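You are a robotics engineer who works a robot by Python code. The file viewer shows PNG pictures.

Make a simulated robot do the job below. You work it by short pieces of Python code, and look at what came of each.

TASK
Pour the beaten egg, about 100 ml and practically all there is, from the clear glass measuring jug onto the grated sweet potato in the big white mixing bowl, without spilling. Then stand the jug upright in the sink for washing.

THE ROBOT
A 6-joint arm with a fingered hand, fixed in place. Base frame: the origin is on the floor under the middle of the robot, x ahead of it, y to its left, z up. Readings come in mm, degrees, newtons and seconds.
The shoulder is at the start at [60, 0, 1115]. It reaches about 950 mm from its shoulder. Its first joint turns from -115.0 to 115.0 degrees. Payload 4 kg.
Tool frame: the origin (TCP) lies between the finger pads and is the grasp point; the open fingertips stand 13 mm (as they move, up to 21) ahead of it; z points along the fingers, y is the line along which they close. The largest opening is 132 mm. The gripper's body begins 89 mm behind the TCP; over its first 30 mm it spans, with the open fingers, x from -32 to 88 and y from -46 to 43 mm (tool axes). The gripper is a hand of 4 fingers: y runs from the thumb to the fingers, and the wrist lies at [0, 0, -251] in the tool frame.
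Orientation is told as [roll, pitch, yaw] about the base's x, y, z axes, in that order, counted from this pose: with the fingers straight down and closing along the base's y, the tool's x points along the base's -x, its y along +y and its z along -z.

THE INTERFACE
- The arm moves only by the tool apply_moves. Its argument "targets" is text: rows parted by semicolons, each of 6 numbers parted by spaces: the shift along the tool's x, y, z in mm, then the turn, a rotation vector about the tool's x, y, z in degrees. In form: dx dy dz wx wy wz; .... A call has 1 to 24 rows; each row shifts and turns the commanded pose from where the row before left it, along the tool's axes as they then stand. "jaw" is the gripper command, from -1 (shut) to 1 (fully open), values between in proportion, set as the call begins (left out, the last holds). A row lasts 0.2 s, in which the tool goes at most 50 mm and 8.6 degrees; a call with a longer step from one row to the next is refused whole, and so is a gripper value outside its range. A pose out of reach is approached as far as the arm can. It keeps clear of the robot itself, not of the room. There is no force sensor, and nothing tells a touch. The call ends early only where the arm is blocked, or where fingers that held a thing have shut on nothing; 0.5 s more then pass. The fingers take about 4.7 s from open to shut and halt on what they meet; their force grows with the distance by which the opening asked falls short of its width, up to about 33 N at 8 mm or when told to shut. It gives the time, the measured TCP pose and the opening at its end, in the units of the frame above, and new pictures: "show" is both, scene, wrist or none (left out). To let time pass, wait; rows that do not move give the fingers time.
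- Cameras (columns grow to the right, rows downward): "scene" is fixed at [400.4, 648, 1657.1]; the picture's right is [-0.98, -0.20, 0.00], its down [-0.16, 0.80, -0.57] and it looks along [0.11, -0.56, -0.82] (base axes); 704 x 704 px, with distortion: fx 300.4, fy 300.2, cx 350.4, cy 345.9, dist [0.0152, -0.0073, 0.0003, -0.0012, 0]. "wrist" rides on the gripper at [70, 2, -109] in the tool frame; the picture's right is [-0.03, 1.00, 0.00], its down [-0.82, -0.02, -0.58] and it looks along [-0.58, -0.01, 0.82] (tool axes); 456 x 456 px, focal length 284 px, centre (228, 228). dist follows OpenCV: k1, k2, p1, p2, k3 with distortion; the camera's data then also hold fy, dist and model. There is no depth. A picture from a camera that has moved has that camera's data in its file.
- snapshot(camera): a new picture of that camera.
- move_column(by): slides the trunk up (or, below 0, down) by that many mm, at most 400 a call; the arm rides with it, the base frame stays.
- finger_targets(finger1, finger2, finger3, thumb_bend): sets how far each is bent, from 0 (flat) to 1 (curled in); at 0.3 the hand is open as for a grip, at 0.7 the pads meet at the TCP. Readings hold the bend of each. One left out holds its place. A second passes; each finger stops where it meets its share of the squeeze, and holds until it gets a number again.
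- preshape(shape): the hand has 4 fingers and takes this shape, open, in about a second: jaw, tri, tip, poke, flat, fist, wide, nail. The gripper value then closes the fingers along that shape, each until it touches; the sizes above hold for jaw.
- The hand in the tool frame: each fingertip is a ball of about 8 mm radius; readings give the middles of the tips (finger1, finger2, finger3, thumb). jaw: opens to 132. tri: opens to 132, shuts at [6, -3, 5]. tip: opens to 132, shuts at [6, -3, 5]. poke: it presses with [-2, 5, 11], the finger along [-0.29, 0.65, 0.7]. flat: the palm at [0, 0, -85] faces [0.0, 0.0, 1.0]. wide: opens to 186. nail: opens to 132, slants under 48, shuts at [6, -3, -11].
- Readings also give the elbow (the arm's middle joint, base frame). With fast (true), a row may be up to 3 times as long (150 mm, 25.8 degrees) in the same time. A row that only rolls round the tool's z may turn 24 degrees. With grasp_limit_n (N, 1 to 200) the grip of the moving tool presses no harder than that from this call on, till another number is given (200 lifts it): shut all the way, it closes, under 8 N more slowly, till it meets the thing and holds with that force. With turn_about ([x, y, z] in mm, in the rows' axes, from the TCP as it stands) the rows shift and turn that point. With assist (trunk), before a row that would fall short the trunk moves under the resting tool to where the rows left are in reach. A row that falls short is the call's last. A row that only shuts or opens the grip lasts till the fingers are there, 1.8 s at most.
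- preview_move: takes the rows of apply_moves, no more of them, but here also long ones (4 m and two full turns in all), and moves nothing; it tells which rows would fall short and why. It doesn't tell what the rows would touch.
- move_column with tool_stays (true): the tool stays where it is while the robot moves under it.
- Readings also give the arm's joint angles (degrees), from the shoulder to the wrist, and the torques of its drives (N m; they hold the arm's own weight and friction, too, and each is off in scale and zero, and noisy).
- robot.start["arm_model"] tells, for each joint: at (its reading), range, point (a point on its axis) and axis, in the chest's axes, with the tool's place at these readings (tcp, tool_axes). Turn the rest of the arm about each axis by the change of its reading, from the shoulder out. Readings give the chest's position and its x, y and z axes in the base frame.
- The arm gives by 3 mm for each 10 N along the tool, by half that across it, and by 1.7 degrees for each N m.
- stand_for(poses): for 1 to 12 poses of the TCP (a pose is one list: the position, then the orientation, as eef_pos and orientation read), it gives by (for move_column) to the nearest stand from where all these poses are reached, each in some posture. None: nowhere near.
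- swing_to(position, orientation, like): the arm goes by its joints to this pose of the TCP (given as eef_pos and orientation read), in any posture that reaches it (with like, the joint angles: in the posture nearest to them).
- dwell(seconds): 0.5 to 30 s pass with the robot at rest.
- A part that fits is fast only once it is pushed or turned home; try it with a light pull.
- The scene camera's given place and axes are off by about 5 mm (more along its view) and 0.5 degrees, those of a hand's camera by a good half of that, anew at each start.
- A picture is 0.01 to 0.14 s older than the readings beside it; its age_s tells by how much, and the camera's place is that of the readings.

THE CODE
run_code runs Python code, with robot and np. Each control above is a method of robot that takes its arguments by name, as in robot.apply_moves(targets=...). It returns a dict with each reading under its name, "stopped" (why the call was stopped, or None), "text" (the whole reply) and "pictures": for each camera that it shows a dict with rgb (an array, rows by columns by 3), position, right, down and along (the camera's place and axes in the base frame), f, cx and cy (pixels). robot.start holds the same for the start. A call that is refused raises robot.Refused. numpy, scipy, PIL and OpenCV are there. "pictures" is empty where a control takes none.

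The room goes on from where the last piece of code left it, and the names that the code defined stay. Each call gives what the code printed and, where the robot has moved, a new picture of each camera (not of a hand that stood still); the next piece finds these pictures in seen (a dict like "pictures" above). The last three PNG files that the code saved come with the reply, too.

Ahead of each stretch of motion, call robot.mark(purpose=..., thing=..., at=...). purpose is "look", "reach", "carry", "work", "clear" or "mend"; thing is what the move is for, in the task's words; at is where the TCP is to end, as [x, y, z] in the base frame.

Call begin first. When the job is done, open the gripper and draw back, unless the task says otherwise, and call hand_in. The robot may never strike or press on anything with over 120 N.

Request:
begin()

```text
The code runs in /workdir/runs/start0.
t: 0.0
eef_pos: [357.6, 200.6, 1331.7]
orientation: [0.1, 0.0, 0.0]
gripper_width: 131.7
shape: jaw
bend: [0.3, 0.3, 0.3, 0.3]
fingertips: [[18.0, 74.2, 5.3], [-18.1, 74.5, 5.2], [-17.5, -74.4, 6.1], [18.1, -73.7, 4.8]]
joint angles: [-34.1, 4.3, 0.0, 77.1, 0.0, 98.6, -55.9]
joint torques: [-0.34, -8.59, -0.48, -5.43, -0.09, -0.13, 0.11]
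elbow: [116.0, 36.7, 1503.3]
trunk travel left (down, up): [-822.0, 168.0]
chest position: [-0.1, 0.9, 1113.6]
chest axes: [[1.0, 0.0, 0.0], [0.0, 1.0, 0.0], [0.0, 0.0, 1.0]]
at 0 s; pictures: scene, wrist
```

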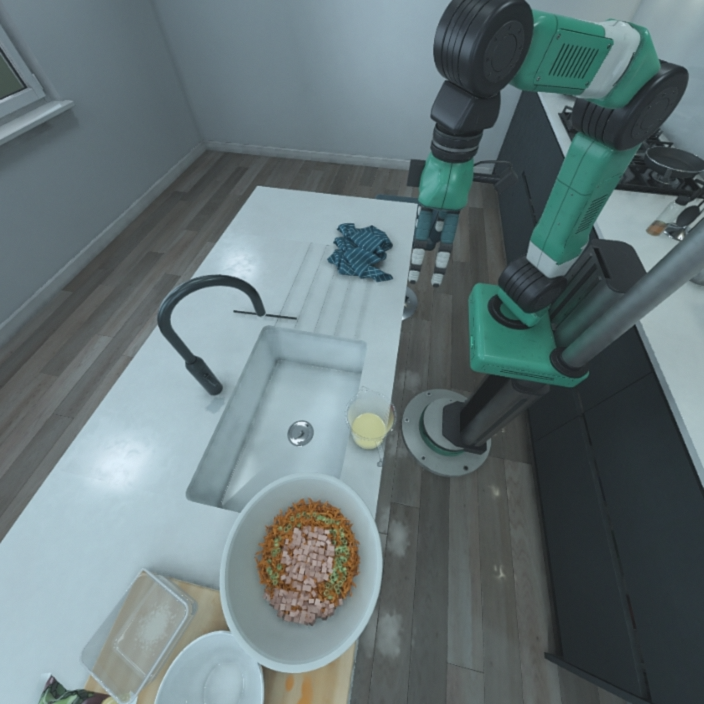

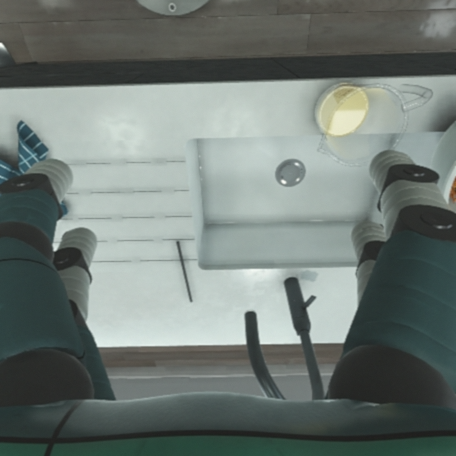

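```python
import cv2, json
from PIL import Image
S=robot.start
print(S.keys())
for k,v in S.items():
    if k not in('pictures',): print(k,v)
for c,p in S['pictures'].items():
    print(c,{k:v for k,v in p.items() if k!='rgb'})
def crop(p,x0,y0,x1,y1,s,name,grid=None):
    im=cv2.resize(np.ascontiguousarray(p['rgb'][y0:y1,x0:x1]),None,fx=s,fy=s,interpolation=cv2.INTER_CUBIC)
    if grid:
        for x in range((x0//grid+1)*grid,x1,grid):
            X=int((x-x0+.5)*s); cv2.line(im,(X,0),(X,8),(255,0,0),1); cv2.putText(im,str(x),(X-12,20),0,0.4,(255,0,0),1)
        for y in range((y0//grid+1)*grid,y1,grid):
            Y=int((y-y0+.5)*s); cv2.line(im,(0,Y),(8,Y),(255,0,0),1); cv2.putText(im,str(y),(10,Y+4),0,0.4,(255,0,0),1)
    Image.fromarray(im).save(name)
    return im
P0=S['pictures']
crop(P0['scene'],325,375,425,475,10,'a.png',10)
crop(P0['wrist'],300,65,456,185,7,'b.png',10)
crop(P0['scene'],140,250,440,704,3,'c.png',20)
```

```text
dict_keys(['stopped', 'text', 't', 'eef_pos', 'orientation', 'gripper_width', 'shape', 'bend', 'fingertips', 'joint angles', 'joint torques', 'elbow', 'trunk travel left (down, up)', 'chest position', 'chest axes', 'pictures', 'arm_model'])
stopped None
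text t: 0.0
eef_pos: [357.6, 200.6, 1331.7]
orientation: [0.1, 0.0, 0.0]
gripper_width: 131.7
shape: jaw
bend: [0.3, 0.3, 0.3, 0.3]
fingertips: [[18.0, 74.2, 5.3], [-18.1, 74.5, 5.2], [-17.5, -74.4, 6.1], [18.1, -73.7, 4.8]]
joint angles: [-34.1, 4.3, 0.0, 77.1, 0.0, 98.6, -55.9]
joint torques: [-0.34, -8.59, -0.48, -5.43, -0.09, -0.13, 0.11]
elbow: [116.0, 36.7, 1503.3]
trunk travel left (down, up): [-822.0, 168.0]
chest position: [-0.1, 0.9, 1113.6]
chest axes: [[1.0, 0.0, 0.0], [0.0, 1.0, 0.0], [0.0, 0.0, 1.0]]
t 0.0
eef_pos [357.6, 200.6, 1331.7]
orientation [0.1, 0.0, 0.0]
gripper_width 131.7
shape jaw
bend [0.3, 0.3, 0.3, 0.3]
fingertips [[18.0, 74.2, 5.3], [-18.1, 74.5, 5.2], [-17.5, -74.4, 6.1], [18.1, -73.7, 4.8]]
joint angles [-34.1, 4.3, 0.0, 77.1, 0.0, 98.6, -55.9]
joint torques [-0.34, -8.59, -0.48, -5.43, -0.09, -0.13, 0.11]
elbow [116.0, 36.7, 1503.3]
trunk travel left (down, up) [-822.0, 168.0]
chest position [-0.1, 0.9, 1113.6]
chest axes [[1.0, 0.0, 0.0], [0.0, 1.0, 0.0], [0.0, 0.0, 1.0]]
arm_model {'at': [-34.07, 4.33, 0.0, 77.07, 0.0, 98.59, -55.94], 'range': [[-112.0, 112.0], [-18.0, 155.0], [0.0, 0.0], [2.0, 147.0], [-164.0, 164.0], [-115.0, 115.0], [-172.0, 172.0]], 'point': [[60.0, 0.0, -100.0], [60.0, 0.0, 0.0], [67.3, 5.0, 116.6], [115.2, 37.3, 385.9], [189.3, 87.4, 437.1], [356.4, 200.5, 467.6], [356.4, 200.5, 397.6]], 'axis': [[0.0, 0.0, -1.0], [-0.5602, 0.8284, 0.0], [0.0, 0.0, 0.0], [-0.5602, 0.8284, 0.0], [0.8191, 0.5539, 0.1494], [-0.5602, 0.8284, -0.0001], [0.0001, 0.0, -1.0]], 'slides': [False, False, False, False, False, False, False], 'tcp': [356.4, 200.4, 216.3], 'tool_axes': [[-1.0, -0.0002, -0.0001], [-0.0002, 1.0, 0.0], [0.0001, 0.0, -1.0]]}
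scene {'position': array([ 400.4,  648. , 1657.1]), 'right': array([-0.9804, -0.1972,  0.    ]), 'down': array([-0.1617,  0.8039, -0.5724]), 'along': array([ 0.1129, -0.5612, -0.82  ]), 'f': 300.4, 'cx': 350.4, 'cy': 345.9, 'fy': 300.2, 'dist': array([ 0.0152, -0.0073,  0.0003, -0.0012,  0.    ]), 'model': 'radial', 'age_s': 0.098}
wrist {'position': array([ 286.1,  203.9, 1440.5]), 'right': array([ 2.500e-02,  9.997e-01, -4.000e-04]), 'down': array([ 0.8171, -0.0201,  0.5761]), 'along': array([ 0.5759, -0.0148, -0.8174]), 'f': 283.7, 'cx': 228.0, 'cy': 228.0, 'age_s': 0.091}
at 0 s; pictures: a.png, b.png, c.png
```

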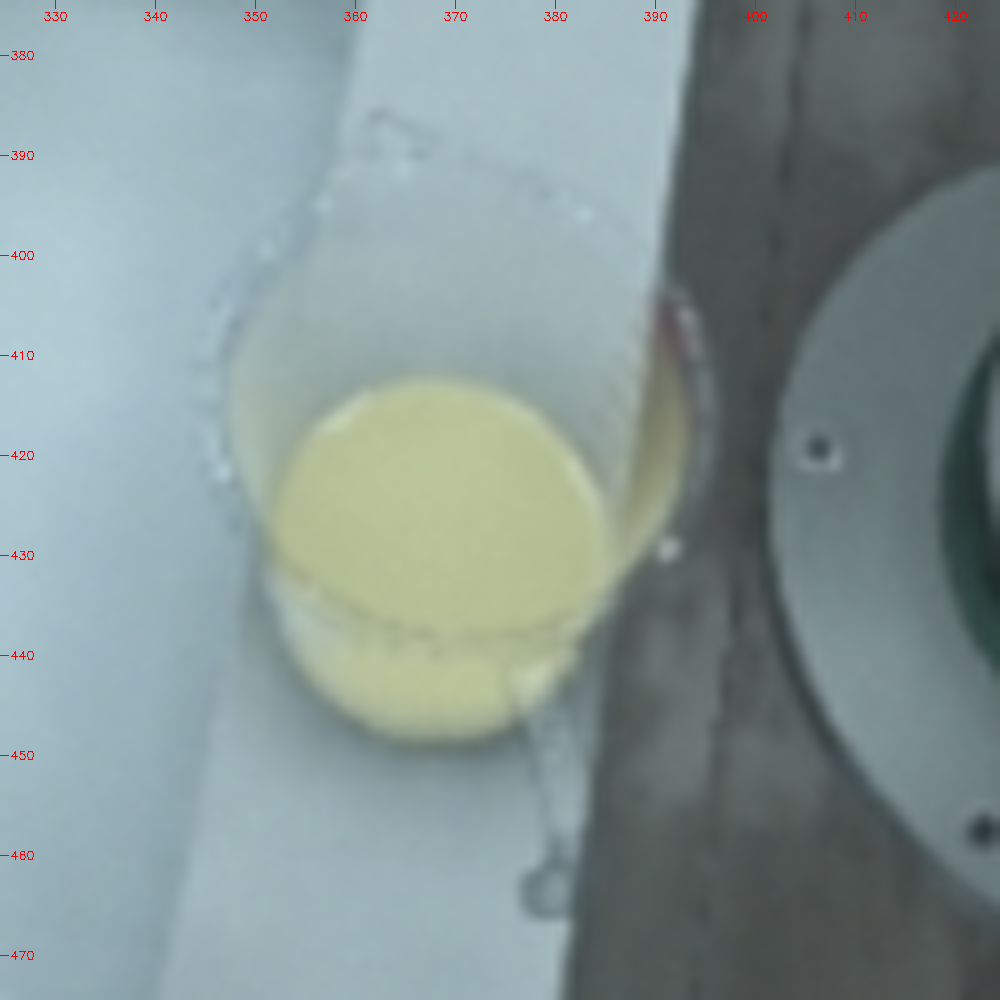

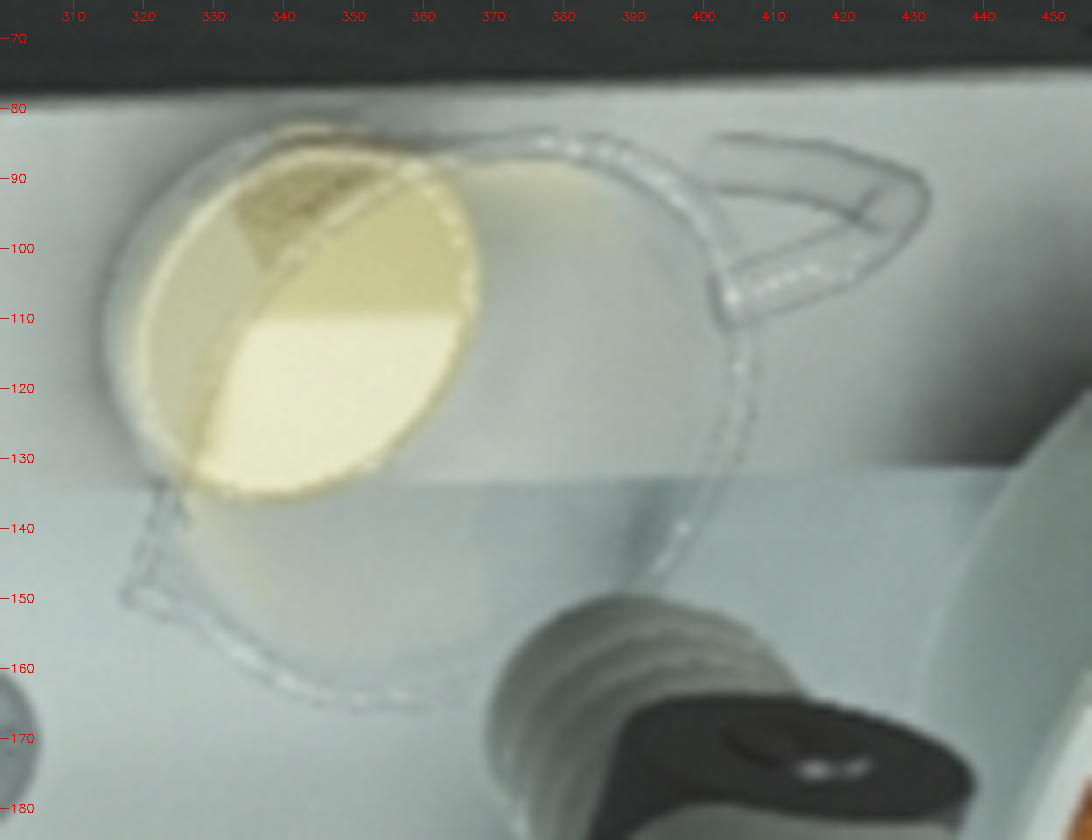

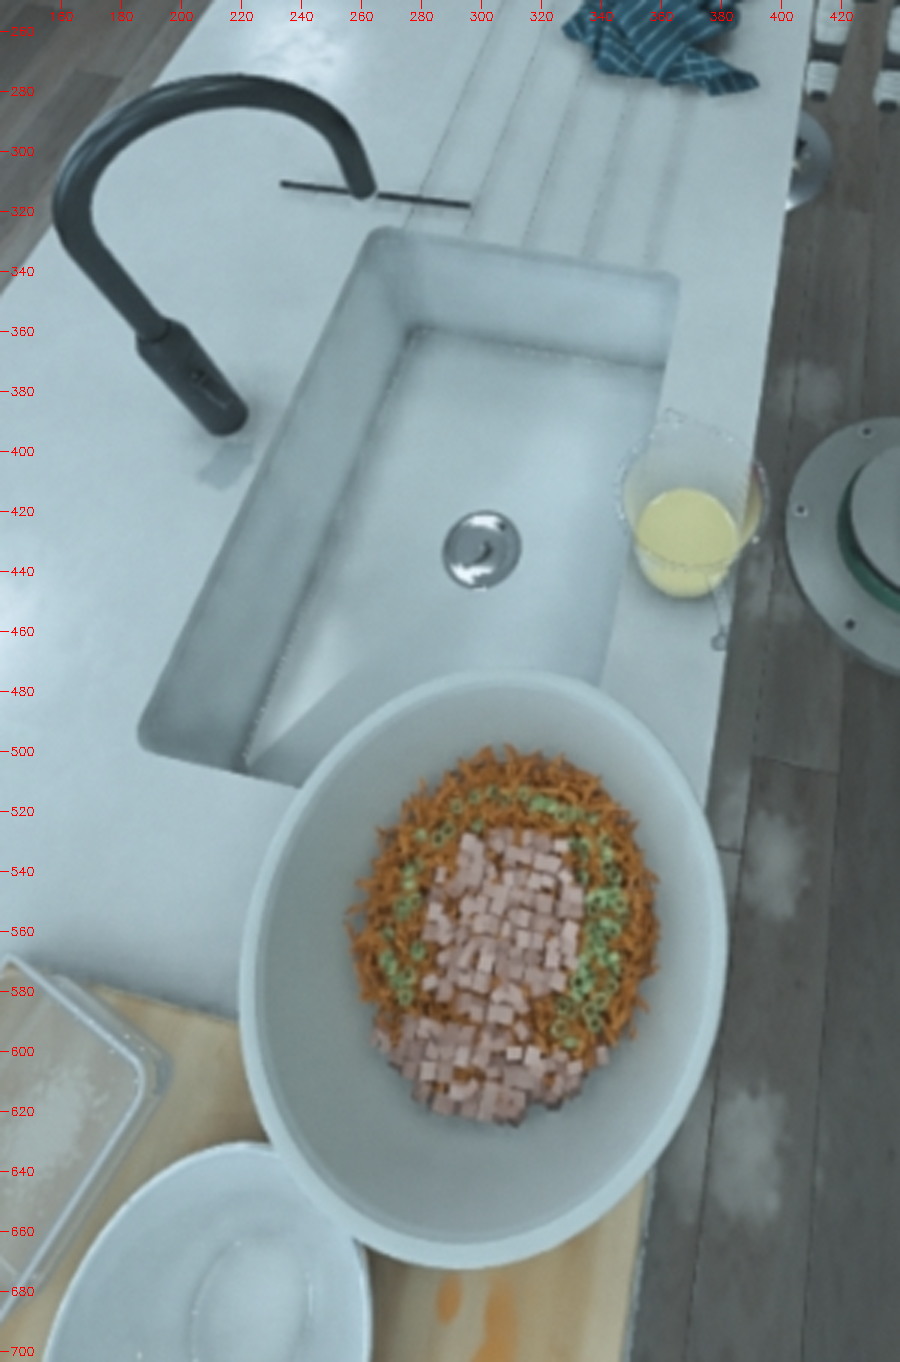

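```python
from scipy.optimize import least_squares
from scipy.spatial.transform import Rotation as Rot, Slerp
np.set_printoptions(precision=1,suppress=True,linewidth=160)
def Kd(p):
    K=np.array([[p['f'],0,p['cx']],[0,p.get('fy',p['f']),p['cy']],[0,0,1.]])
    d=np.array(p.get('dist',np.zeros(5)),float)
    return K,d
def ray(p,u,v):
    K,d=Kd(p)
    x,y=cv2.undistortPoints(np.array([[[u,v]]],float),K,d)[0,0]
    r=x*np.array(p['right'])+y*np.array(p['down'])+np.array(p['along'])
    return np.array(p['position'],float),r/np.linalg.norm(r)
def atz(p,u,v,z):
    o,r=ray(p,u,v); return o+r*(z-o[2])/r[2]
def proj(p,X):
    X=np.atleast_2d(X).astype(float)-p['position']
    C=np.stack([X@p['right'],X@p['down'],X@p['along']],1)
    K,d=Kd(p)
    return cv2.projectPoints(C,np.zeros(3),np.zeros(3),K,d)[0][:,0]
def tri(*obs):
    A=np.zeros((3,3));b=np.zeros(3);rs=[]
    for p,u,v in obs:
        o,r=ray(p,u,v);M=np.eye(3)-np.outer(r,r);A+=M;b+=M@o;rs.append((o,M))
    X=np.linalg.solve(A,b)
    return X,[round(float(np.linalg.norm(M@(X-o))),1) for o,M in rs]
s0,w0=P0['scene'],P0['wrist']
print('spout',tri((s0,362.3,385.7),(w0,317,150)))
print('drain',tri((s0,300.5,433),(w0,290,172.5)))
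print('stick a',tri((s0,233.5,310.7),(w0,191.5,301.5)))
print('stick b',tri((s0,296.5,318),(w0,177.5,240.5)))
print('egg centre',tri((s0,368.5,428),(w0,343.5,110.5)))
print('tap tip',tri((s0,261,314),(w0,250.5,314)))
print('tap base',tri((s0,215,388),(w0,291,283)))
print('handle root',tri((s0,377,441),(w0,404,107)))
crop(w0,150,110,400,340,4,'a.png',20)
crop(w0,0,0,456,456,2,'b.png',20)
crop(s0,140,160,460,400,4,'c.png',20)
```

```text
spout (array([ 435.5,  329. , 1038. ]), [1.3, 1.3])
drain (array([617.4, 365.6, 713.4]), [1.8, 1.8])
stick a (array([896.1,  87.3, 924. ]), [2.7, 2.7])
stick b (array([688.7,  74.7, 920.8]), [3.6, 3.6])
egg centre (array([404.9, 391.1, 945.1]), [2.7, 2.7])
tap tip (array([ 697.7,  232.8, 1120.4]), [0.4, 0.4])
tap base (array([833.4, 353.5, 919.9]), [1.2, 1.2])
handle root (array([ 382.8,  443.6, 1024.7]), [1.8, 1.8])
at 0 s; pictures: a.png, b.png, c.png
```

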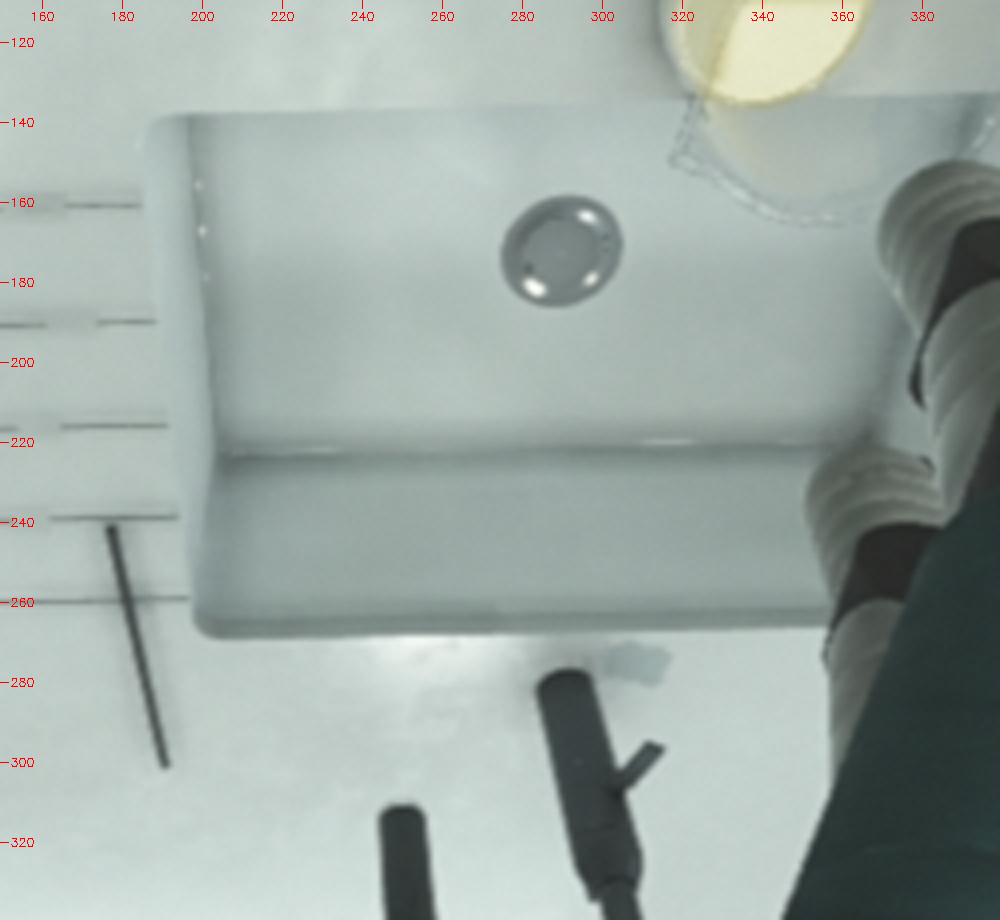

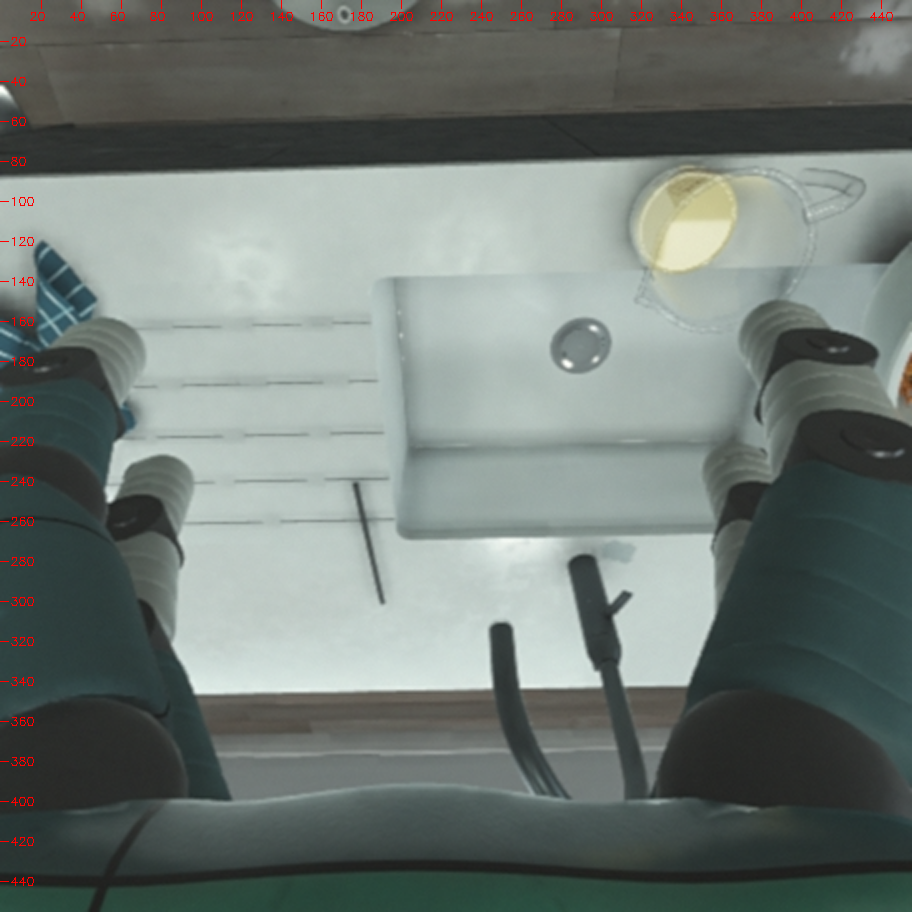

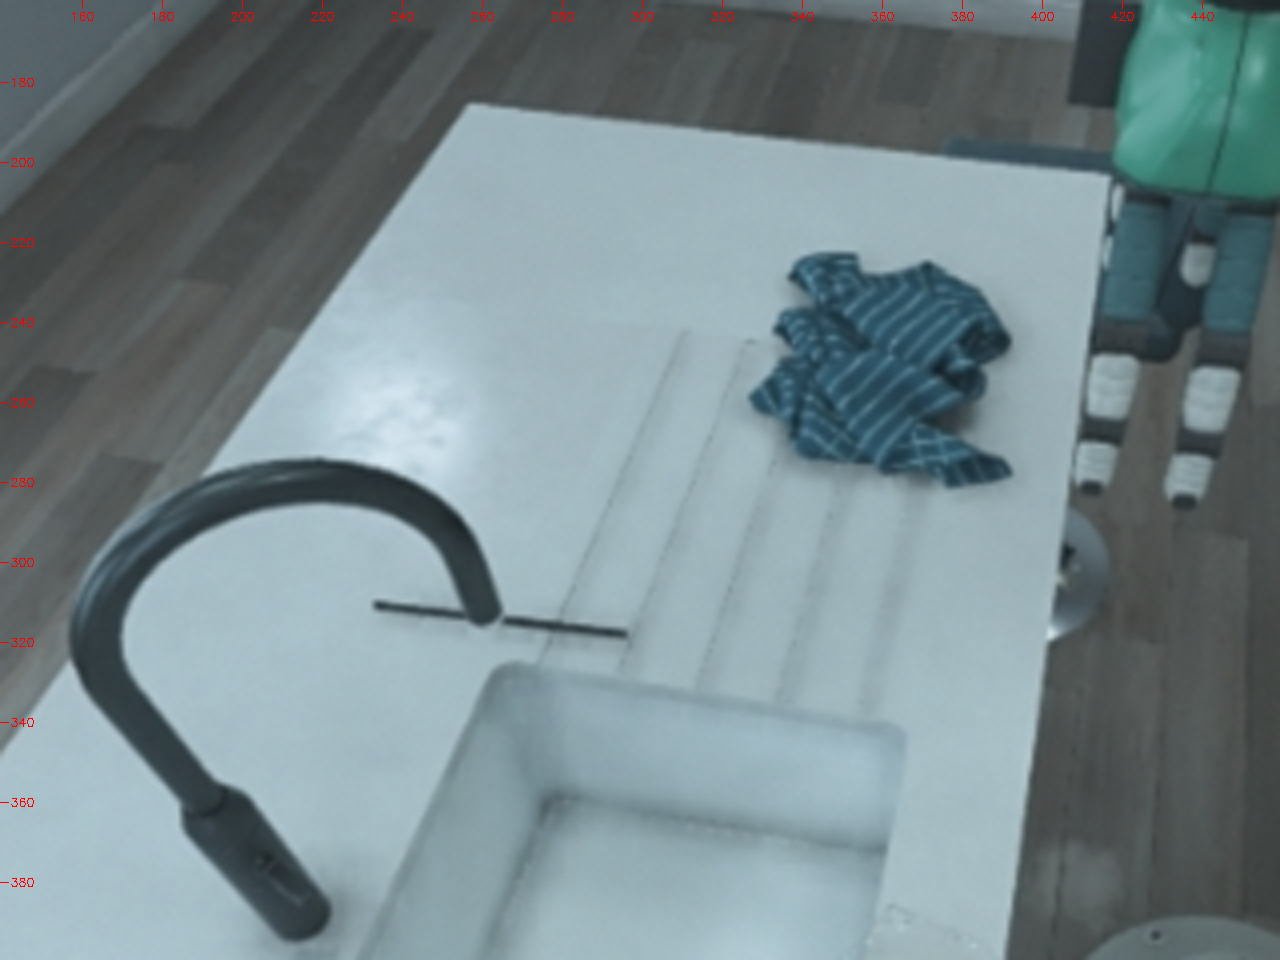

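```python
for z in (900,910,920):
    print('z',z)
    print(' edge scene',[atz(s0,*q,z) for q in [(417,203),(400,325),(393.8,376),(380.3,473),(350,685)]])
    print(' edge wrist',[atz(w0,*q,z) for q in [(1,87.5),(300,80),(455,74.3)]])
    print(' sink near scene',[atz(s0,*q,z) for q in [(365.5,345),(360.4,376),(340.3,473)]])
    print(' sink near wrist',[atz(w0,*q,z) for q in [(200,138),(300,134.5),(440,131)]])
    print(' sink far scene',[atz(s0,*q,z) for q in [(261,330),(229,398),(186,490)]])
    print(' sink far wrist',[atz(w0,*q,z) for q in [(210,269),(355,266)]])
    print(' sink right scene',[atz(s0,*q,z) for q in [(270,325),(360,339.5)]])
    print(' sink right wrist',[atz(w0,*q,z) for q in [(184,150),(197,260)]])
    print(' sink left scene',[atz(s0,*q,z) for q in [(192,500.5),(239,511.5)]])
    print(' far edge', atz(s0,257,185,z),atz(s0,141,347,z),atz(w0,105,347,z),atz(w0,340,342.5,z))
print('floor corner',tri((s0,277,358.5),(w0,204,223.5)))
for z in (700,713,725): print(z,[atz(s0,*q,z) for q in [(277,358.5),(360,372.5),(221,504)]],[atz(w0,*q,z) for q in [(204,223.5),(364,220),(197,140)]])
rim_s=[(345.3,415),(346,406),(351,399),(356.7,394.7),(375,391.7),(383,395.5),(392.7,405.5),(395.3,416),(391.5,429),(383,436.5),(370,439),(360,437),(352,431),(346.8,421.7)]
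rim_w=[(378,85),(389,87),(398,94),(404,107),(405.5,117),(403,130),(397,141),(360,165),(350,164.7),(342,162.5),(335,158.5),(341,101.5),(350,94),(359,88.7)]
def fitc(obs,x0):
    def res(x):
        return [np.hypot(*(atz(p,u,v,x[2])[:2]-x[:2]))-x[3] for p,pts in obs for u,v in pts]
    r=least_squares(res,x0);return r.x,np.array(res(r.x))
print('rim',fitc([(s0,rim_s),(w0,rim_w)],[405,390,1035,58]))
egg_s=[(368,412),(358,415.5),(351.7,427),(385.3,428),(380,417.5)]
egg_w=[(367.7,104),(363,119),(352,131),(338,136),(326,132),(319.5,118),(324,100),(335,89),(347,86),(360,89)]
print('egg',fitc([(s0,egg_s),(w0,egg_w)],[405,390,945,45]))
bowl=[(310,473),(340,479),(365,502),(378,530),(382,565),(375,603),(355,640),(325,665),(295,672.5),(265,665),(238,641),(224,610),(219.5,580),(225,545),(240,511),(265,487),(285,477)]
for z in (1000,1030,1060,1090):
    Q=np.array([atz(s0,u,v,z) for u,v in bowl])
    r=least_squares(lambda x:np.hypot(Q[:,0]-x[0],Q[:,1]-x[1])-x[2],[480,650,140]);print(z,r.x,np.abs(r.fun).max())
crop(w0,396,100,456,240,7,'a.png',10)
```

```text
z 900
 edge scene [array([ 362.6, -714.4,  900. ]), array([363.8,  17.5, 900. ]), array([361.6, 208.7, 900. ]), array([362.7, 475.9, 900. ]), array([365. , 823.7, 900. ])]
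 edge wrist [array([ 360.3, -190.7,  900. ]), array([361.5, 324.5, 900. ]), array([359.4, 584.7, 900. ])]
 sink near scene [array([459.7, 117.4, 900. ]), array([455.7, 227.6, 900. ]), array([455.5, 494.5, 900. ])]
 sink near wrist [array([455.9, 146. , 900. ]), array([454. , 335.6, 900. ]), array([454. , 597.6, 900. ])]
 sink far scene [array([795.9, 125.4, 900. ]), array([795.4, 365.5, 900. ]), array([793.9, 598.6, 900. ])]
 sink far wrist [array([795.9, 144.2, 900. ]), array([794.6, 517.8, 900. ])]
 sink right scene [array([775. , 100.3, 900. ]), array([480.1, 100. , 900. ])]
 sink right wrist [array([478.5, 112.9, 900. ]), array([764.1, 113.2, 900. ])]
 sink left scene [array([769.8, 615.8, 900. ]), array([657.5, 615.9, 900. ])]
 far edge [1138.7 -718.6  900. ] [1128.3  259.3  900. ] [1138.6 -224.9  900. ] [1131.9  547.3  900. ]
z 910
 edge scene [array([ 363.1, -696.4,  910. ]), array([364.2,  25.8, 910. ]), array([362.1, 214.5, 910. ]), array([363.2, 478.1, 910. ]), array([365.4, 821.4, 910. ])]
 edge wrist [array([ 358.9, -183.4,  910. ]), array([360.1, 322.2, 910. ]), array([358. , 577.6, 910. ])]
 sink near scene [array([458.9, 124.4, 910. ]), array([454.9, 233.2, 910. ]), array([454.8, 496.5, 910. ])]
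 sink near wrist [array([452.8, 147.1, 910. ]), array([450.9, 333.2, 910. ]), array([450.9, 590.3, 910. ])]
 sink far scene [array([790.7, 132.3, 910. ]), array([790.2, 369.2, 910. ]), array([788.7, 599.2, 910. ])]
 sink far wrist [array([786.5, 145.3, 910. ]), array([785.2, 512. , 910. ])]
 sink right scene [array([770. , 107.5, 910. ]), array([479. , 107.3, 910. ])]
 sink right wrist [array([475. , 114.6, 910. ]), array([755.2, 114.8, 910. ])]
 sink left scene [array([764.9, 616.2, 910. ]), array([654.1, 616.3, 910. ])]
 far edge [1129.  -700.5  910. ] [1118.6  264.4  910. ] [1122.8 -217.   910. ] [1116.3  541.   910. ]
z 920
 edge scene [array([ 363.6, -678.4,  920. ]), array([364.7,  34.1, 920. ]), array([362.6, 220.3, 920. ]), array([363.7, 480.4, 920. ]), array([365.9, 819.1, 920. ])]
 edge wrist [array([ 357.5, -176.1,  920. ]), array([358.7, 320. , 920. ]), array([356.7, 570.6, 920. ])]
 sink near scene [array([458.1, 131.4, 920. ]), array([454.2, 238.7, 920. ]), array([454.1, 498.5, 920. ])]
 sink near wrist [array([449.6, 148.2, 920. ]), array([447.8, 330.8, 920. ]), array([447.8, 583. , 920. ])]
 sink far scene [array([785.4, 139.2, 920. ]), array([785., 373., 920.]), array([783.5, 599.9, 920. ])]
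 sink far wrist [array([777. , 146.4, 920. ]), array([775.8, 506.2, 920. ])]
 sink right scene [array([765.1, 114.8, 920. ]), array([478. , 114.5, 920. ])]
 sink right wrist [array([471.4, 116.2, 920. ]), array([746.4, 116.5, 920. ])]
 sink left scene [array([760. , 616.6, 920. ]), array([650.7, 616.7, 920. ])]
 far edge [1119.2 -682.5  920. ] [1109.   269.6  920. ] [1107.  -209.1  920. ] [1100.6  534.6  920. ]
floor corner (array([782.7, 115.1, 714.4]), [3.6, 3.6])
700 [array([791.9, 104.3, 700. ]), array([474.3, 102.5, 700. ]), array([782.8, 599.7, 700. ])] [array([788.6, 115.2, 700. ]), array([787.7, 616.9, 700. ]), array([523.8, 116.3, 700. ])]
713 [array([786.6, 111.7, 713. ]), array([473.3, 109.9, 713. ]), array([777.7, 600.3, 713. ])] [array([779.7, 116.7, 713. ]), array([778.9, 609.6, 713. ]), array([519.6, 117.9, 713. ])]
725 [array([781.7, 118.5, 725. ]), array([472.4, 116.7, 725. ]), array([772.9, 600.9, 725. ])] [array([771.6, 118.2, 725. ]), array([770.8, 602.9, 725. ]), array([515.8, 119.3, 725. ])]
rim (array([ 406.9,  391.8, 1034.7,   54.7]), array([ 0.5,  2.6,  1.4,  0.9,  1. , -0.9, -0.9, -1.3, -1. , -0.7, -1. ,  0.3,  0.2, -0.3,  1.3,  1.7,  0.8, -0.5,  0.1,  0.5, -0. , -0.7, -1.5, -1.7, -1.4,
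       -0.4,  0.1,  0.9]))
egg (array([405.5, 390.6, 945.1,  39.8]), array([ 2. ,  2.4,  2.9, -0.8, -0.9,  0.7, -1.3, -1.5, -1. , -1.7, -2.4, -0.4,  1. ,  0.2,  0.9]))
1000 [484.2 664.4 142.3] 2.889329815704855
1030 [480.4 663.7 135.8] 2.757417021811051
1060 [476.6 662.9 129.3] 2.6255042255013166
1090 [472.7 662.2 122.8] 2.493591442010924
at 0 s; pictures: a.png
```

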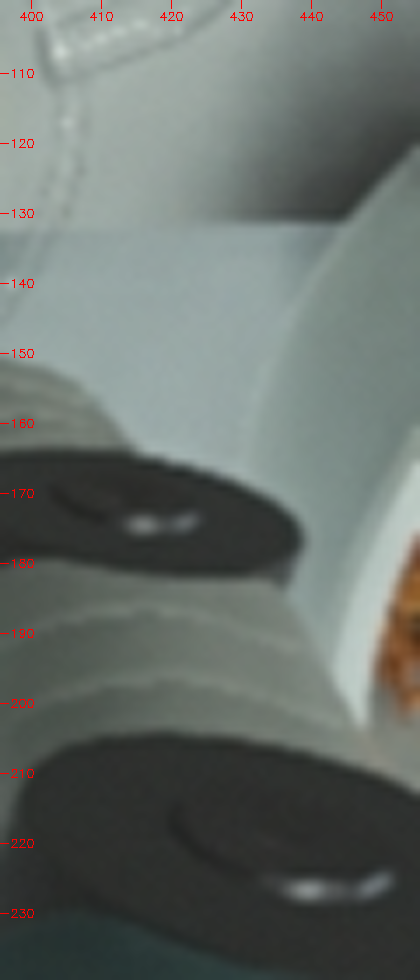

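```python
def avgshot(cam,n=6):
    ps=[robot.snapshot(camera=cam)['pictures'][cam] for i in range(n)]
    p=dict(ps[0]);p['rgb']=np.clip(np.mean([q['rgb'].astype(float) for q in ps],0)+.5,0,255).astype(np.uint8)
    return p
sA=avgshot('scene',3);wA=avgshot('wrist',3)
print(np.abs(sA['rgb'].astype(int)-s0['rgb']).mean(), wA['position'],wA['along'])
print('bowl',fitc([(s0,bowl),(w0,[(455.3,161),(450,173),(446,184),(443,195)])],[480,660,1035,135]))
def enh(p,x0,y0,x1,y1,s,name,pts=None,gain=1.0):
    a=p['rgb'][y0:y1,x0:x1].astype(float)
    b=cv2.GaussianBlur(a,(0,0),3)
    a=np.clip(a+gain*(a-b),0,255).astype(np.uint8)
    q=dict(p);q['rgb']=p['rgb'].copy();q['rgb'][y0:y1,x0:x1]=a
    im=crop(q,x0,y0,x1,y1,s,name,10 if s>=5 else 20)
    if pts is not None:
        for u,v in proj(p,pts):
            if abs(u)<3000 and abs(v)<3000: cv2.circle(im,(int((u-x0+.5)*s),int((v-y0+.5)*s)),2,(255,0,255),-1)
    Image.fromarray(im).save(name)
enh(sA,325,375,425,475,10,'a.png',gain=2)
enh(wA,300,65,456,185,7,'b.png',gain=2)
R0=np.diag([-1.,1,-1])
def Rof(o): return Rot.from_euler('xyz',o,degrees=True).as_matrix()@R0
def oof(R): return Rot.from_matrix(R@R0.T).as_euler('xyz',degrees=True)
tips=np.array(S['eef_pos'])+np.array(S['fingertips'])@Rof(S['orientation']).T
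enh(sA,395,200,475,300,10,'c.png',tips,gain=0)
```

```text
0.660764920153237 [ 286.1  203.9 1440.5] [ 0.6 -0.  -0.8]
bowl (array([ 478.2,  663.3, 1046.1,  132.3]), array([-2.2,  1.2,  0.9,  0.4, -0.4, -0.8, -0.2,  0.6,  0.6, -0.4, -0.9, -1. ,  0.5,  0.6,  2.8,  0.1, -1.4,  2.5, -0.1, -1.3, -1.4]))
at 0 s; pictures: a.png, b.png, c.png
```

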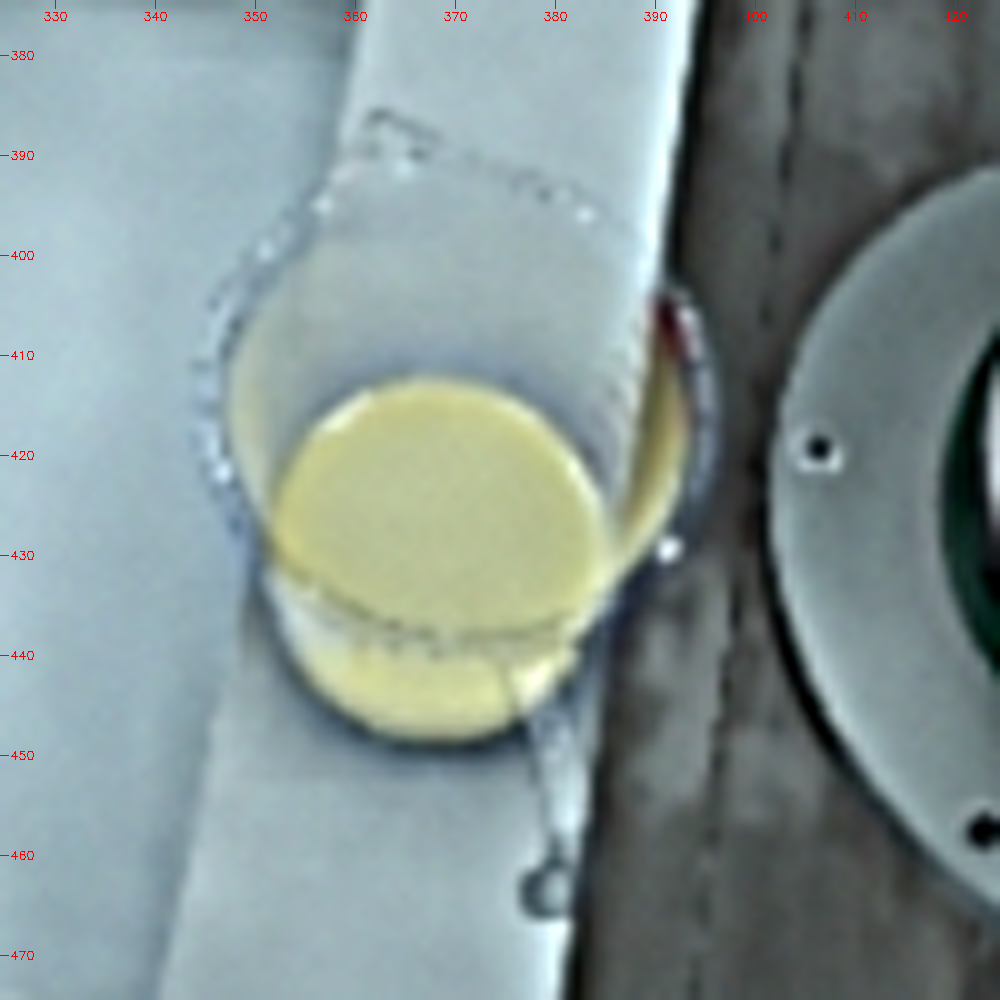

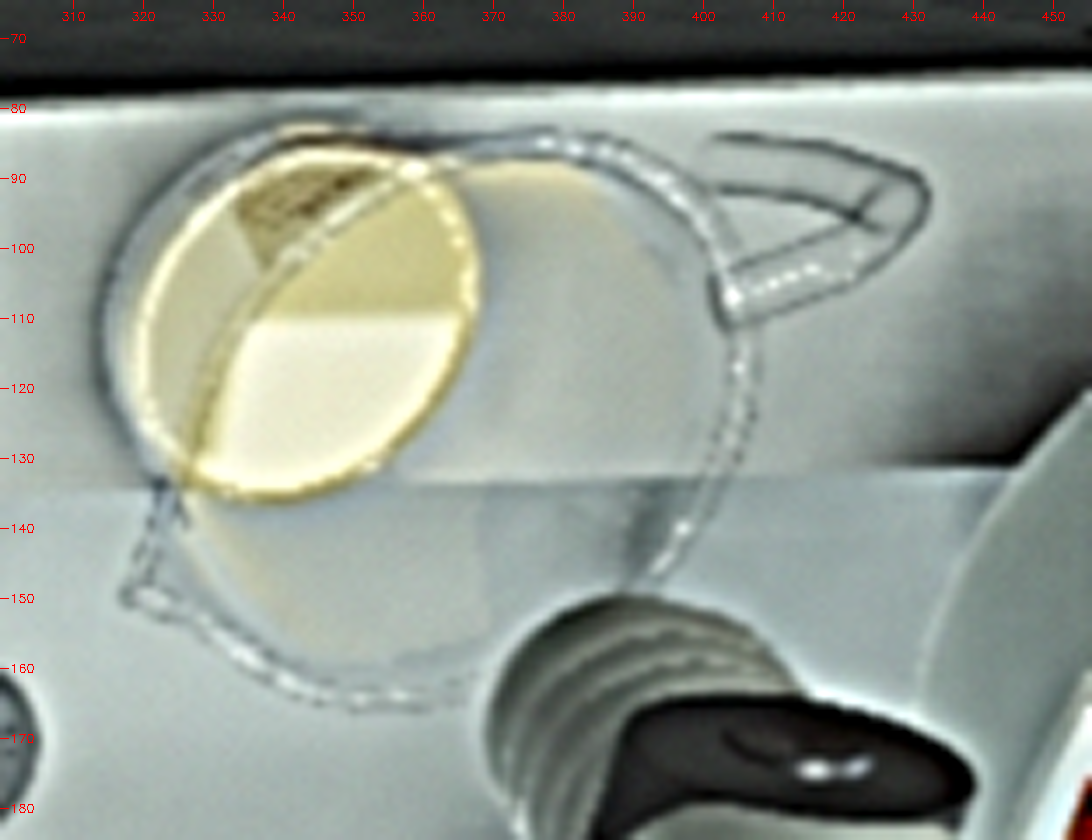

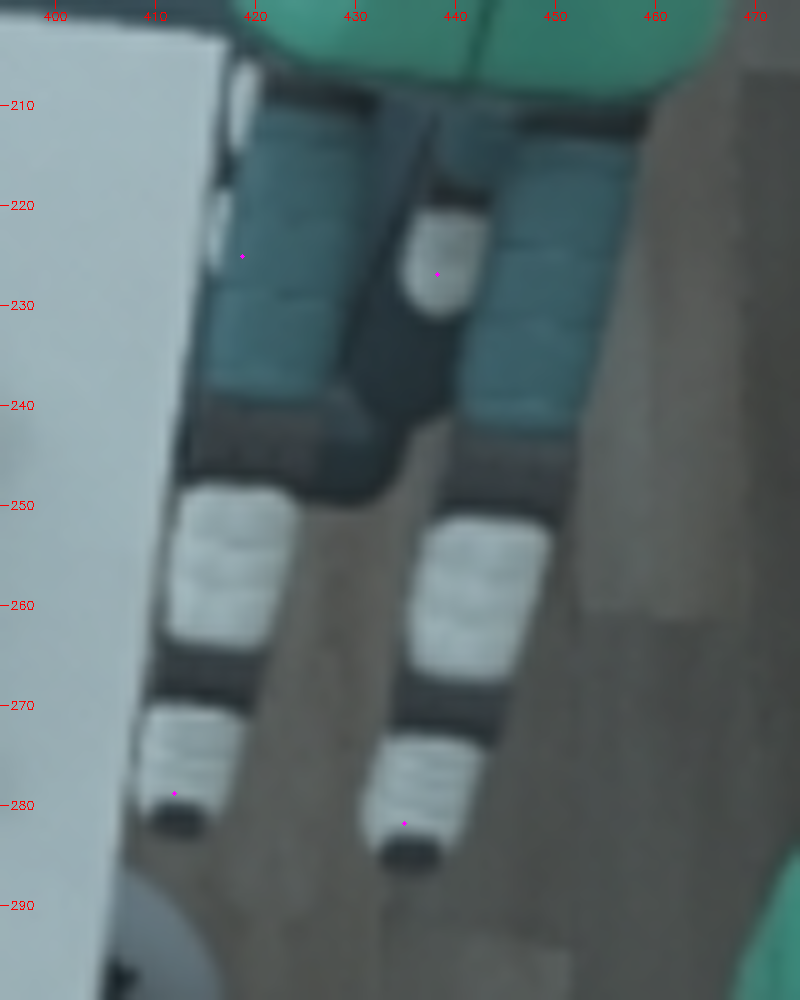

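```python
JC=np.array([406.3,391.3]); az=np.radians(-65.3); sdir=np.array([np.cos(az),np.sin(az),0]); ndir=np.cross([0,0,1],sdir)
def atplane(p,u,v,P,n):
    o,r=ray(p,u,v);return o+r*((P-o)@n)/(r@n)
print('handle centre line (r,z) from wrist')
for q in [(404,107),(412,104),(421,101),(427,97),(429,93),(424,91),(415,88.5),(403,87.5),(432.5,93)]:
    X=atplane(w0,*q,np.r_[JC,0],ndir);print(q,-(X[:2]-JC)@sdir[:2],X[2],proj(s0,X))
print('handle outer',[(z,atz(s0,379.5,466.5,z),np.linalg.norm(atz(s0,379.5,466.5,z)[:2]-JC)) for z in (940,960,980,1000)])
print('base', [(np.linalg.norm(atz(w0,*q,915)[:2]-JC)) for q in [(314.5,112),(318,98),(326,89),(317,124)]],[np.linalg.norm(atz(s0,*q,915)[:2]-JC) for q in [(367,449),(356,444),(378,445)]])
Rt=Rof(S['orientation']);Pt=np.array(S['eef_pos'])
for nm,q in [('dist hub',(420,174)),('mid hub',(437,221)),('tip',(390,166)),('th dist hub',(22,183)),('base',(385,385)),('in1',(369,168)),('in2',(379,203)),('in3',(389,238)),('in4',(343,350))]:
    print(nm,[Rt.T@(atplane(w0,*q,Pt+Rt[:,0]*x,Rt[:,0])-Pt) for x in (18,28,31)])
for nm,q in [('f3 hub',(65,258)),('f3 tip',(80,241))]:
    print(nm,[Rt.T@(atplane(w0,*q,Pt+Rt[:,0]*x,Rt[:,0])-Pt) for x in (-18,-8)])
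enh(sA,390,0,704,330,3,'a.png',gain=0)
food=[(305,499),(335,507),(353,530),(358,560),(350,590),(330,615),(305,624),(278,615),(262,590),(257,560),(266,528),(283,508)]
for z in (950,970,990,1010):
    Q=np.array([atz(s0,u,v,z) for u,v in food])
    r=least_squares(lambda x:np.hypot(Q[:,0]-x[0],Q[:,1]-x[1])-x[2],[480,650,90]);print(z,r.x,np.abs(r.fun).max())
```

```text
handle centre line (r,z) from wrist
(404, 107) 59.25024127653033 1022.6988564616084 [[378.2 442.5]]
(412, 104) 68.84785452803244 1024.3634682187394 [[379.6 446.8]]
(421, 101) 78.8466526862339 1027.3140719271883 [[381.1 451.2]]
(427, 97) 88.53041700668673 1023.3075853882499 [[382.3 456.5]]
(429, 93) 96.13376945232864 1013.8347915954178 [[382.9 461.5]]
(424, 91) 96.78689632247865 1000.3845633589318 [[382.5 463.4]]
(415, 88.5) 96.08267291127592 978.1076604606253 [[381.5 465.7]]
(403, 87.5) 90.67946078340277 954.1485109449326 [[379.9 465.9]]
(432.5, 93) 97.9931142126216 1018.6105373556286 [[383.4 461.8]]
handle outer [(940, array([368.4, 471.6, 940. ]), np.float64(88.78943428055945)), (960, array([369.3, 476.5, 960. ]), np.float64(92.90284346754666)), (980, array([370.2, 481.4, 980. ]), np.float64(97.09954890308755)), (1000, array([ 371.1,  486.3, 1000. ]), np.float64(101.36920567087728))]
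base [np.float64(38.816243975874194), np.float64(40.46892322803204), np.float64(40.61166069814433), np.float64(39.80581354026788)] [np.float64(40.301458832948946), np.float64(41.81388687774488), np.float64(38.01351077969718)]
dist hub [array([18. , 84.7,  4.8]), array([ 28. ,  69.5, -16.4]), array([ 31. ,  65. , -22.8])]
mid hub [array([ 18. ,  70.6, -31.2]), array([ 28. ,  58.1, -45.7]), array([ 31. ,  54.3, -50. ])]
tip [array([18. , 76.1, 14. ]), array([28. , 62.5, -9. ]), array([ 31. ,  58.5, -15.9])]
th dist hub [array([ 18. , -88.9,   4.6]), array([ 28. , -71.6, -16.6]), array([ 31. , -66.4, -23. ])]
base [array([ 18. ,  30.5, -83.1]), array([ 28. ,  25.5, -87.9]), array([ 31. ,  24. , -89.4])]
in1 [array([18. , 65.9, 12.3]), array([ 28. ,  54.2, -10.4]), array([ 31. ,  50.7, -17.1])]
in2 [array([ 18. ,  57. , -18.9]), array([ 28. ,  47. , -35.7]), array([ 31. ,  44. , -40.7])]
in3 [array([ 18. ,  51.1, -39.8]), array([ 28. ,  42.2, -52.7]), array([ 31. ,  39.5, -56.6])]
in4 [array([ 18. ,  25.2, -76.2]), array([ 28. ,  21.2, -82.3]), array([ 31. ,  19.9, -84.1])]
f3 hub [array([-18. , -78.4,  -4.5]), array([ -8. , -69.2, -16.1])]
f3 tip [array([-18. , -76.8,   9. ]), array([ -8. , -67.8,  -4.2])]
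950 [481.2 661.1  96.9] 2.5857958230715354
970 [478.9 660.8  94.2] 2.512657777705698
990 [476.6 660.4  91.4] 2.4395197342300463
1010 [474.4 660.   88.7] 2.366381691229435
at 0 s; pictures: a.png
```

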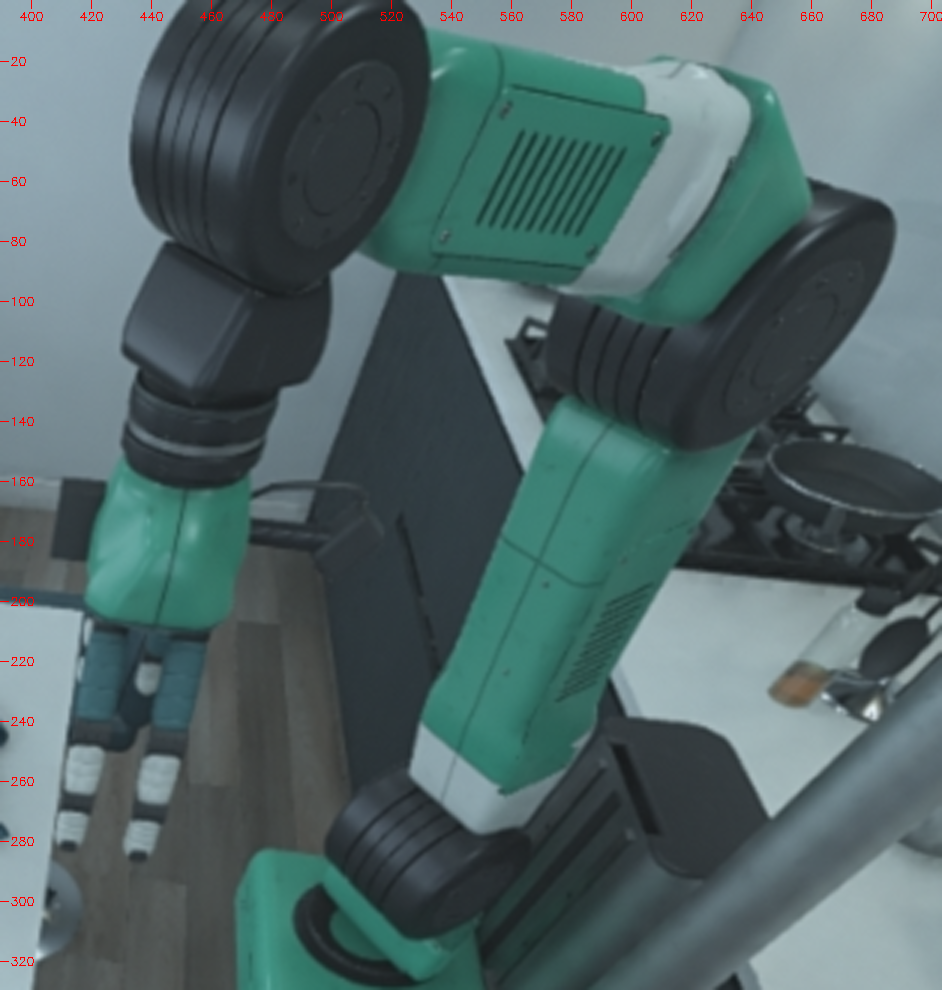

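```python
AM=S['arm_model'];q0=np.array(AM['at']);CH=np.array(S['chest position'])
def fk(q,ch=None,full=False):
    ch=CH if ch is None else ch
    R=np.eye(3);t=np.zeros(3);pts=[]
    for i in range(7):
        a=np.array(AM['axis'][i]);p=np.array(AM['point'][i]);pts.append(R@p+t+ch)
        if np.linalg.norm(a)<.5: continue
        Ri=Rot.from_rotvec(a/np.linalg.norm(a)*np.radians(q[i]-q0[i])).as_matrix()
        t=R@(p-Ri@p)+t;R=R@Ri
    P=R@np.array(AM['tcp'])+t+ch;Rr=R@np.array(AM['tool_axes']).T
    return (P,Rr,pts) if full else (P,Rr)
idx=[0,1,3,4,5,6]
def ik(P,R,qi,ch=None):
    def res(x):
        q=np.zeros(7);q[idx]=x;p,r=fk(q,ch)
        return np.r_[p-P,300*Rot.from_matrix(r@R.T).as_rotvec(),1e-3*(x-np.array(qi)[idx])]
    r=least_squares(res,np.array(qi,float)[idx],method='lm');q=np.zeros(7);q[idx]=r.x
    return q,np.abs(r.fun[:6]).max()
def Rgrip(azd,pd):
    a,p=np.radians([azd,pd]);z=np.array([np.cos(a)*np.cos(p),np.sin(a)*np.cos(p),-np.sin(p)]);y=np.array([-np.sin(a),np.cos(a),0]);return np.stack([np.cross(y,z),y,z],1)
def fingers(b):
    d=(b-.3)/.4;a1=38-25*d;a2=a1-16*b/.3;a3=a2-11.5*b/.3
    J=[np.array([25.5,-88.])]
    for L,a in((53,a1),(32,a2),(22,a3)): J.append(J[-1]+L*np.array([np.sin(np.radians(a)),np.cos(np.radians(a))]))
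    out={}
    for nm,x,sy in(('f1',18,1),('f2',-18,1),('f3',-18,-1),('th',18,-1)):
        sp=[]
        for k,r in enumerate((11,9.5,8.3)):
            for t in np.linspace(0,1,8): y,z=J[k]*(1-t)+J[k+1]*t;sp.append([x,sy*y,z,r])
        out[nm]=np.array(sp)
    return out
# jug frame: x spout, z up, origin base centre
H=120
def jugpts():
    body=[];
    for z in np.linspace(0,H,41):
        for a in np.radians(np.arange(-180,180,3)):
            r=40.5+16*z/H+13.5*max(0,1-abs(a)/np.radians(22))*max(0,(z-(H-30))/30)
            body.append([r*np.cos(a),r*np.sin(a),z])
    hc=np.array([(56,107),(69,110),(79,111),(88,107),(95,98),(96,85),(95,63),(90,39),(87,30)],float);hd=[]
    for i in range(len(hc)-1):
        for t in np.linspace(0,1,5):
            c=hc[i]*(1-t)+hc[i+1]*t
            for d in np.r_[np.eye(3),-np.eye(3)]: hd.append(np.array([-c[0],0,c[1]])+6.5*d)
    return np.array(body),np.array(hd)
JB,JH=jugpts()
ZC=915
Rj=Rot.from_euler('z',-66.5,degrees=True).as_matrix();Pj=np.r_[JC,ZC]
from scipy.spatial import cKDTree
def boxd(X,lo,hi):
    d=np.maximum(np.maximum(np.array(lo)-X,X-np.array(hi)),0);return np.linalg.norm(d,axis=1).min()
def check(P,R,b):
    B=(JB@Rj.T+Pj-P)@R;Hh=(JH@Rj.T+Pj-P)@R
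    tb,th=cKDTree(B),cKDTree(Hh);o={}
    for nm,sp in fingers(b).items():
        d,i=tb.query(sp[:,:3]);d=d-sp[:,3];k=d.argmin()
        o[nm]=(round(d[k],1),round(sp[k,2]),round(JB[i[k],2]),round((th.query(sp[:,:3])[0]-sp[:,3]).min(),1))
    o['palm']=round(boxd(B,[-32,-46,-138],[32,46,-85]),1)
    return o
for azd in (35,40,45):
  for pd,hz in((25,62),(30,58),(30,64)):
    R=Rgrip(azd,pd);P=Pj+[0,0,hz]-3*R[:,2]
    s=''
    for nm in('f1','f2','f3','th'):
        for b in np.arange(.3,.5,.003):
            o=check(P,R,b)
            if o[nm][0]<=0: s+=f" {nm} b{b:.3f} zt{o[nm][1]} zj{o[nm][2]} h{o[nm][3]}|";break
    o=check(P,R,.3)
    print(azd,pd,hz,'open',[(float(o[n][0]),float(o[n][3])) for n in('f1','f2','f3','th')],o['palm'],'\n    ',s, ik(P,R,[-50,40,0,130,10,-50,-100])[0])
```

```text
35 25 62 open [(16.6, 15.6), (2.9, 7.5), (2.9, 100.5), (16.5, 114.2)] 12.3 
      f1 b0.417 zt11 zj42 h23.5| f2 b0.369 zt-50 zj102 h14.7| f3 b0.354 zt-31 zj96 h99.2| th b0.417 zt11 zj42 h111.4| [-58.6  40.4   0.  142.6  23.1 -67.8 -88.7]
35 30 58 open [(16.8, 15.8), (0.2, 6.6), (0.2, 97.6), (16.7, 112.3)] 8.1 
      f1 b0.420 zt11 zj39 h23.6| f2 b0.306 zt-58 zj105 h7.3| f3 b0.306 zt-58 zj105 h97.5| th b0.420 zt11 zj39 h110.1| [-57.9  37.7   0.  141.   23.2 -58.8 -90.6]
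35 30 64 open [(16.0, 17.1), (-0.6, 6.8), (-0.6, 98.1), (15.9, 111.2)] 11.1 
      f1 b0.417 zt11 zj45 h25.0| f2 b0.300 zt-64 zj114 h6.8| f3 b0.300 zt-64 zj114 h98.1| th b0.417 zt11 zj45 h108.7| [-57.9  36.6   0.  141.   23.4 -57.8 -91.1]
40 25 62 open [(16.6, 21.0), (2.9, 11.4), (2.4, 102.4), (16.6, 116.3)] 12.3 
      f1 b0.417 zt11 zj42 h26.4| f2 b0.369 zt-50 zj102 h17.0| f3 b0.348 zt-31 zj96 h101.1| th b0.417 zt11 zj42 h113.2| [-55.   40.3   0.  143.9  14.5 -69.1 -88.8]
40 30 58 open [(16.8, 21.5), (0.3, 10.1), (0.1, 99.5), (16.8, 114.6)] 8.1 
      f1 b0.420 zt11 zj39 h26.8| f2 b0.309 zt-58 zj105 h10.6| f3 b0.303 zt-52 zj102 h99.5| th b0.420 zt11 zj39 h112.0| [-54.5  37.5   0.  142.2  14.5 -59.7 -90.1]
40 30 64 open [(16.0, 22.7), (-0.5, 10.2), (-1.5, 100.0), (16.0, 113.5)] 11.1 
      f1 b0.417 zt11 zj45 h28.1| f2 b0.300 zt-64 zj114 h10.2| f3 b0.300 zt-46 zj108 h100.0| th b0.417 zt11 zj45 h110.6| [-54.5  36.4   0.  142.2  14.7 -58.7 -90.4]
45 25 62 open [(16.5, 26.9), (2.9, 16.7), (1.2, 104.0), (16.6, 118.3)] 12.3 
      f1 b0.417 zt11 zj42 h29.9| f2 b0.369 zt-50 zj102 h19.3| f3 b0.324 zt-45 zj102 h103.3| th b0.417 zt11 zj42 h112.6| [-51.1  40.3   0.  144.6   5.9 -69.9 -89.4]
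45 30 58 open [(16.7, 27.6), (0.2, 15.2), (-1.3, 101.1), (16.8, 116.6)] 8.1 
      f1 b0.420 zt11 zj39 h30.5| f2 b0.306 zt-58 zj105 h15.3| f3 b0.300 zt-52 zj105 h101.1| th b0.420 zt11 zj39 h113.6| [-50.9  37.4   0.  142.8   5.9 -60.3 -90. ]
45 30 64 open [(15.9, 28.8), (-0.6, 15.4), (-3.1, 101.5), (16.0, 115.4)] 11.1 
      f1 b0.417 zt11 zj45 h31.8| f2 b0.300 zt-64 zj114 h15.4| f3 b0.300 zt-46 zj108 h101.5| th b0.417 zt11 zj45 h111.7| [-50.9  36.3   0.  142.9   6.  -59.2 -90.1]
at 0 s; pictures: none, as the robot has not moved
```

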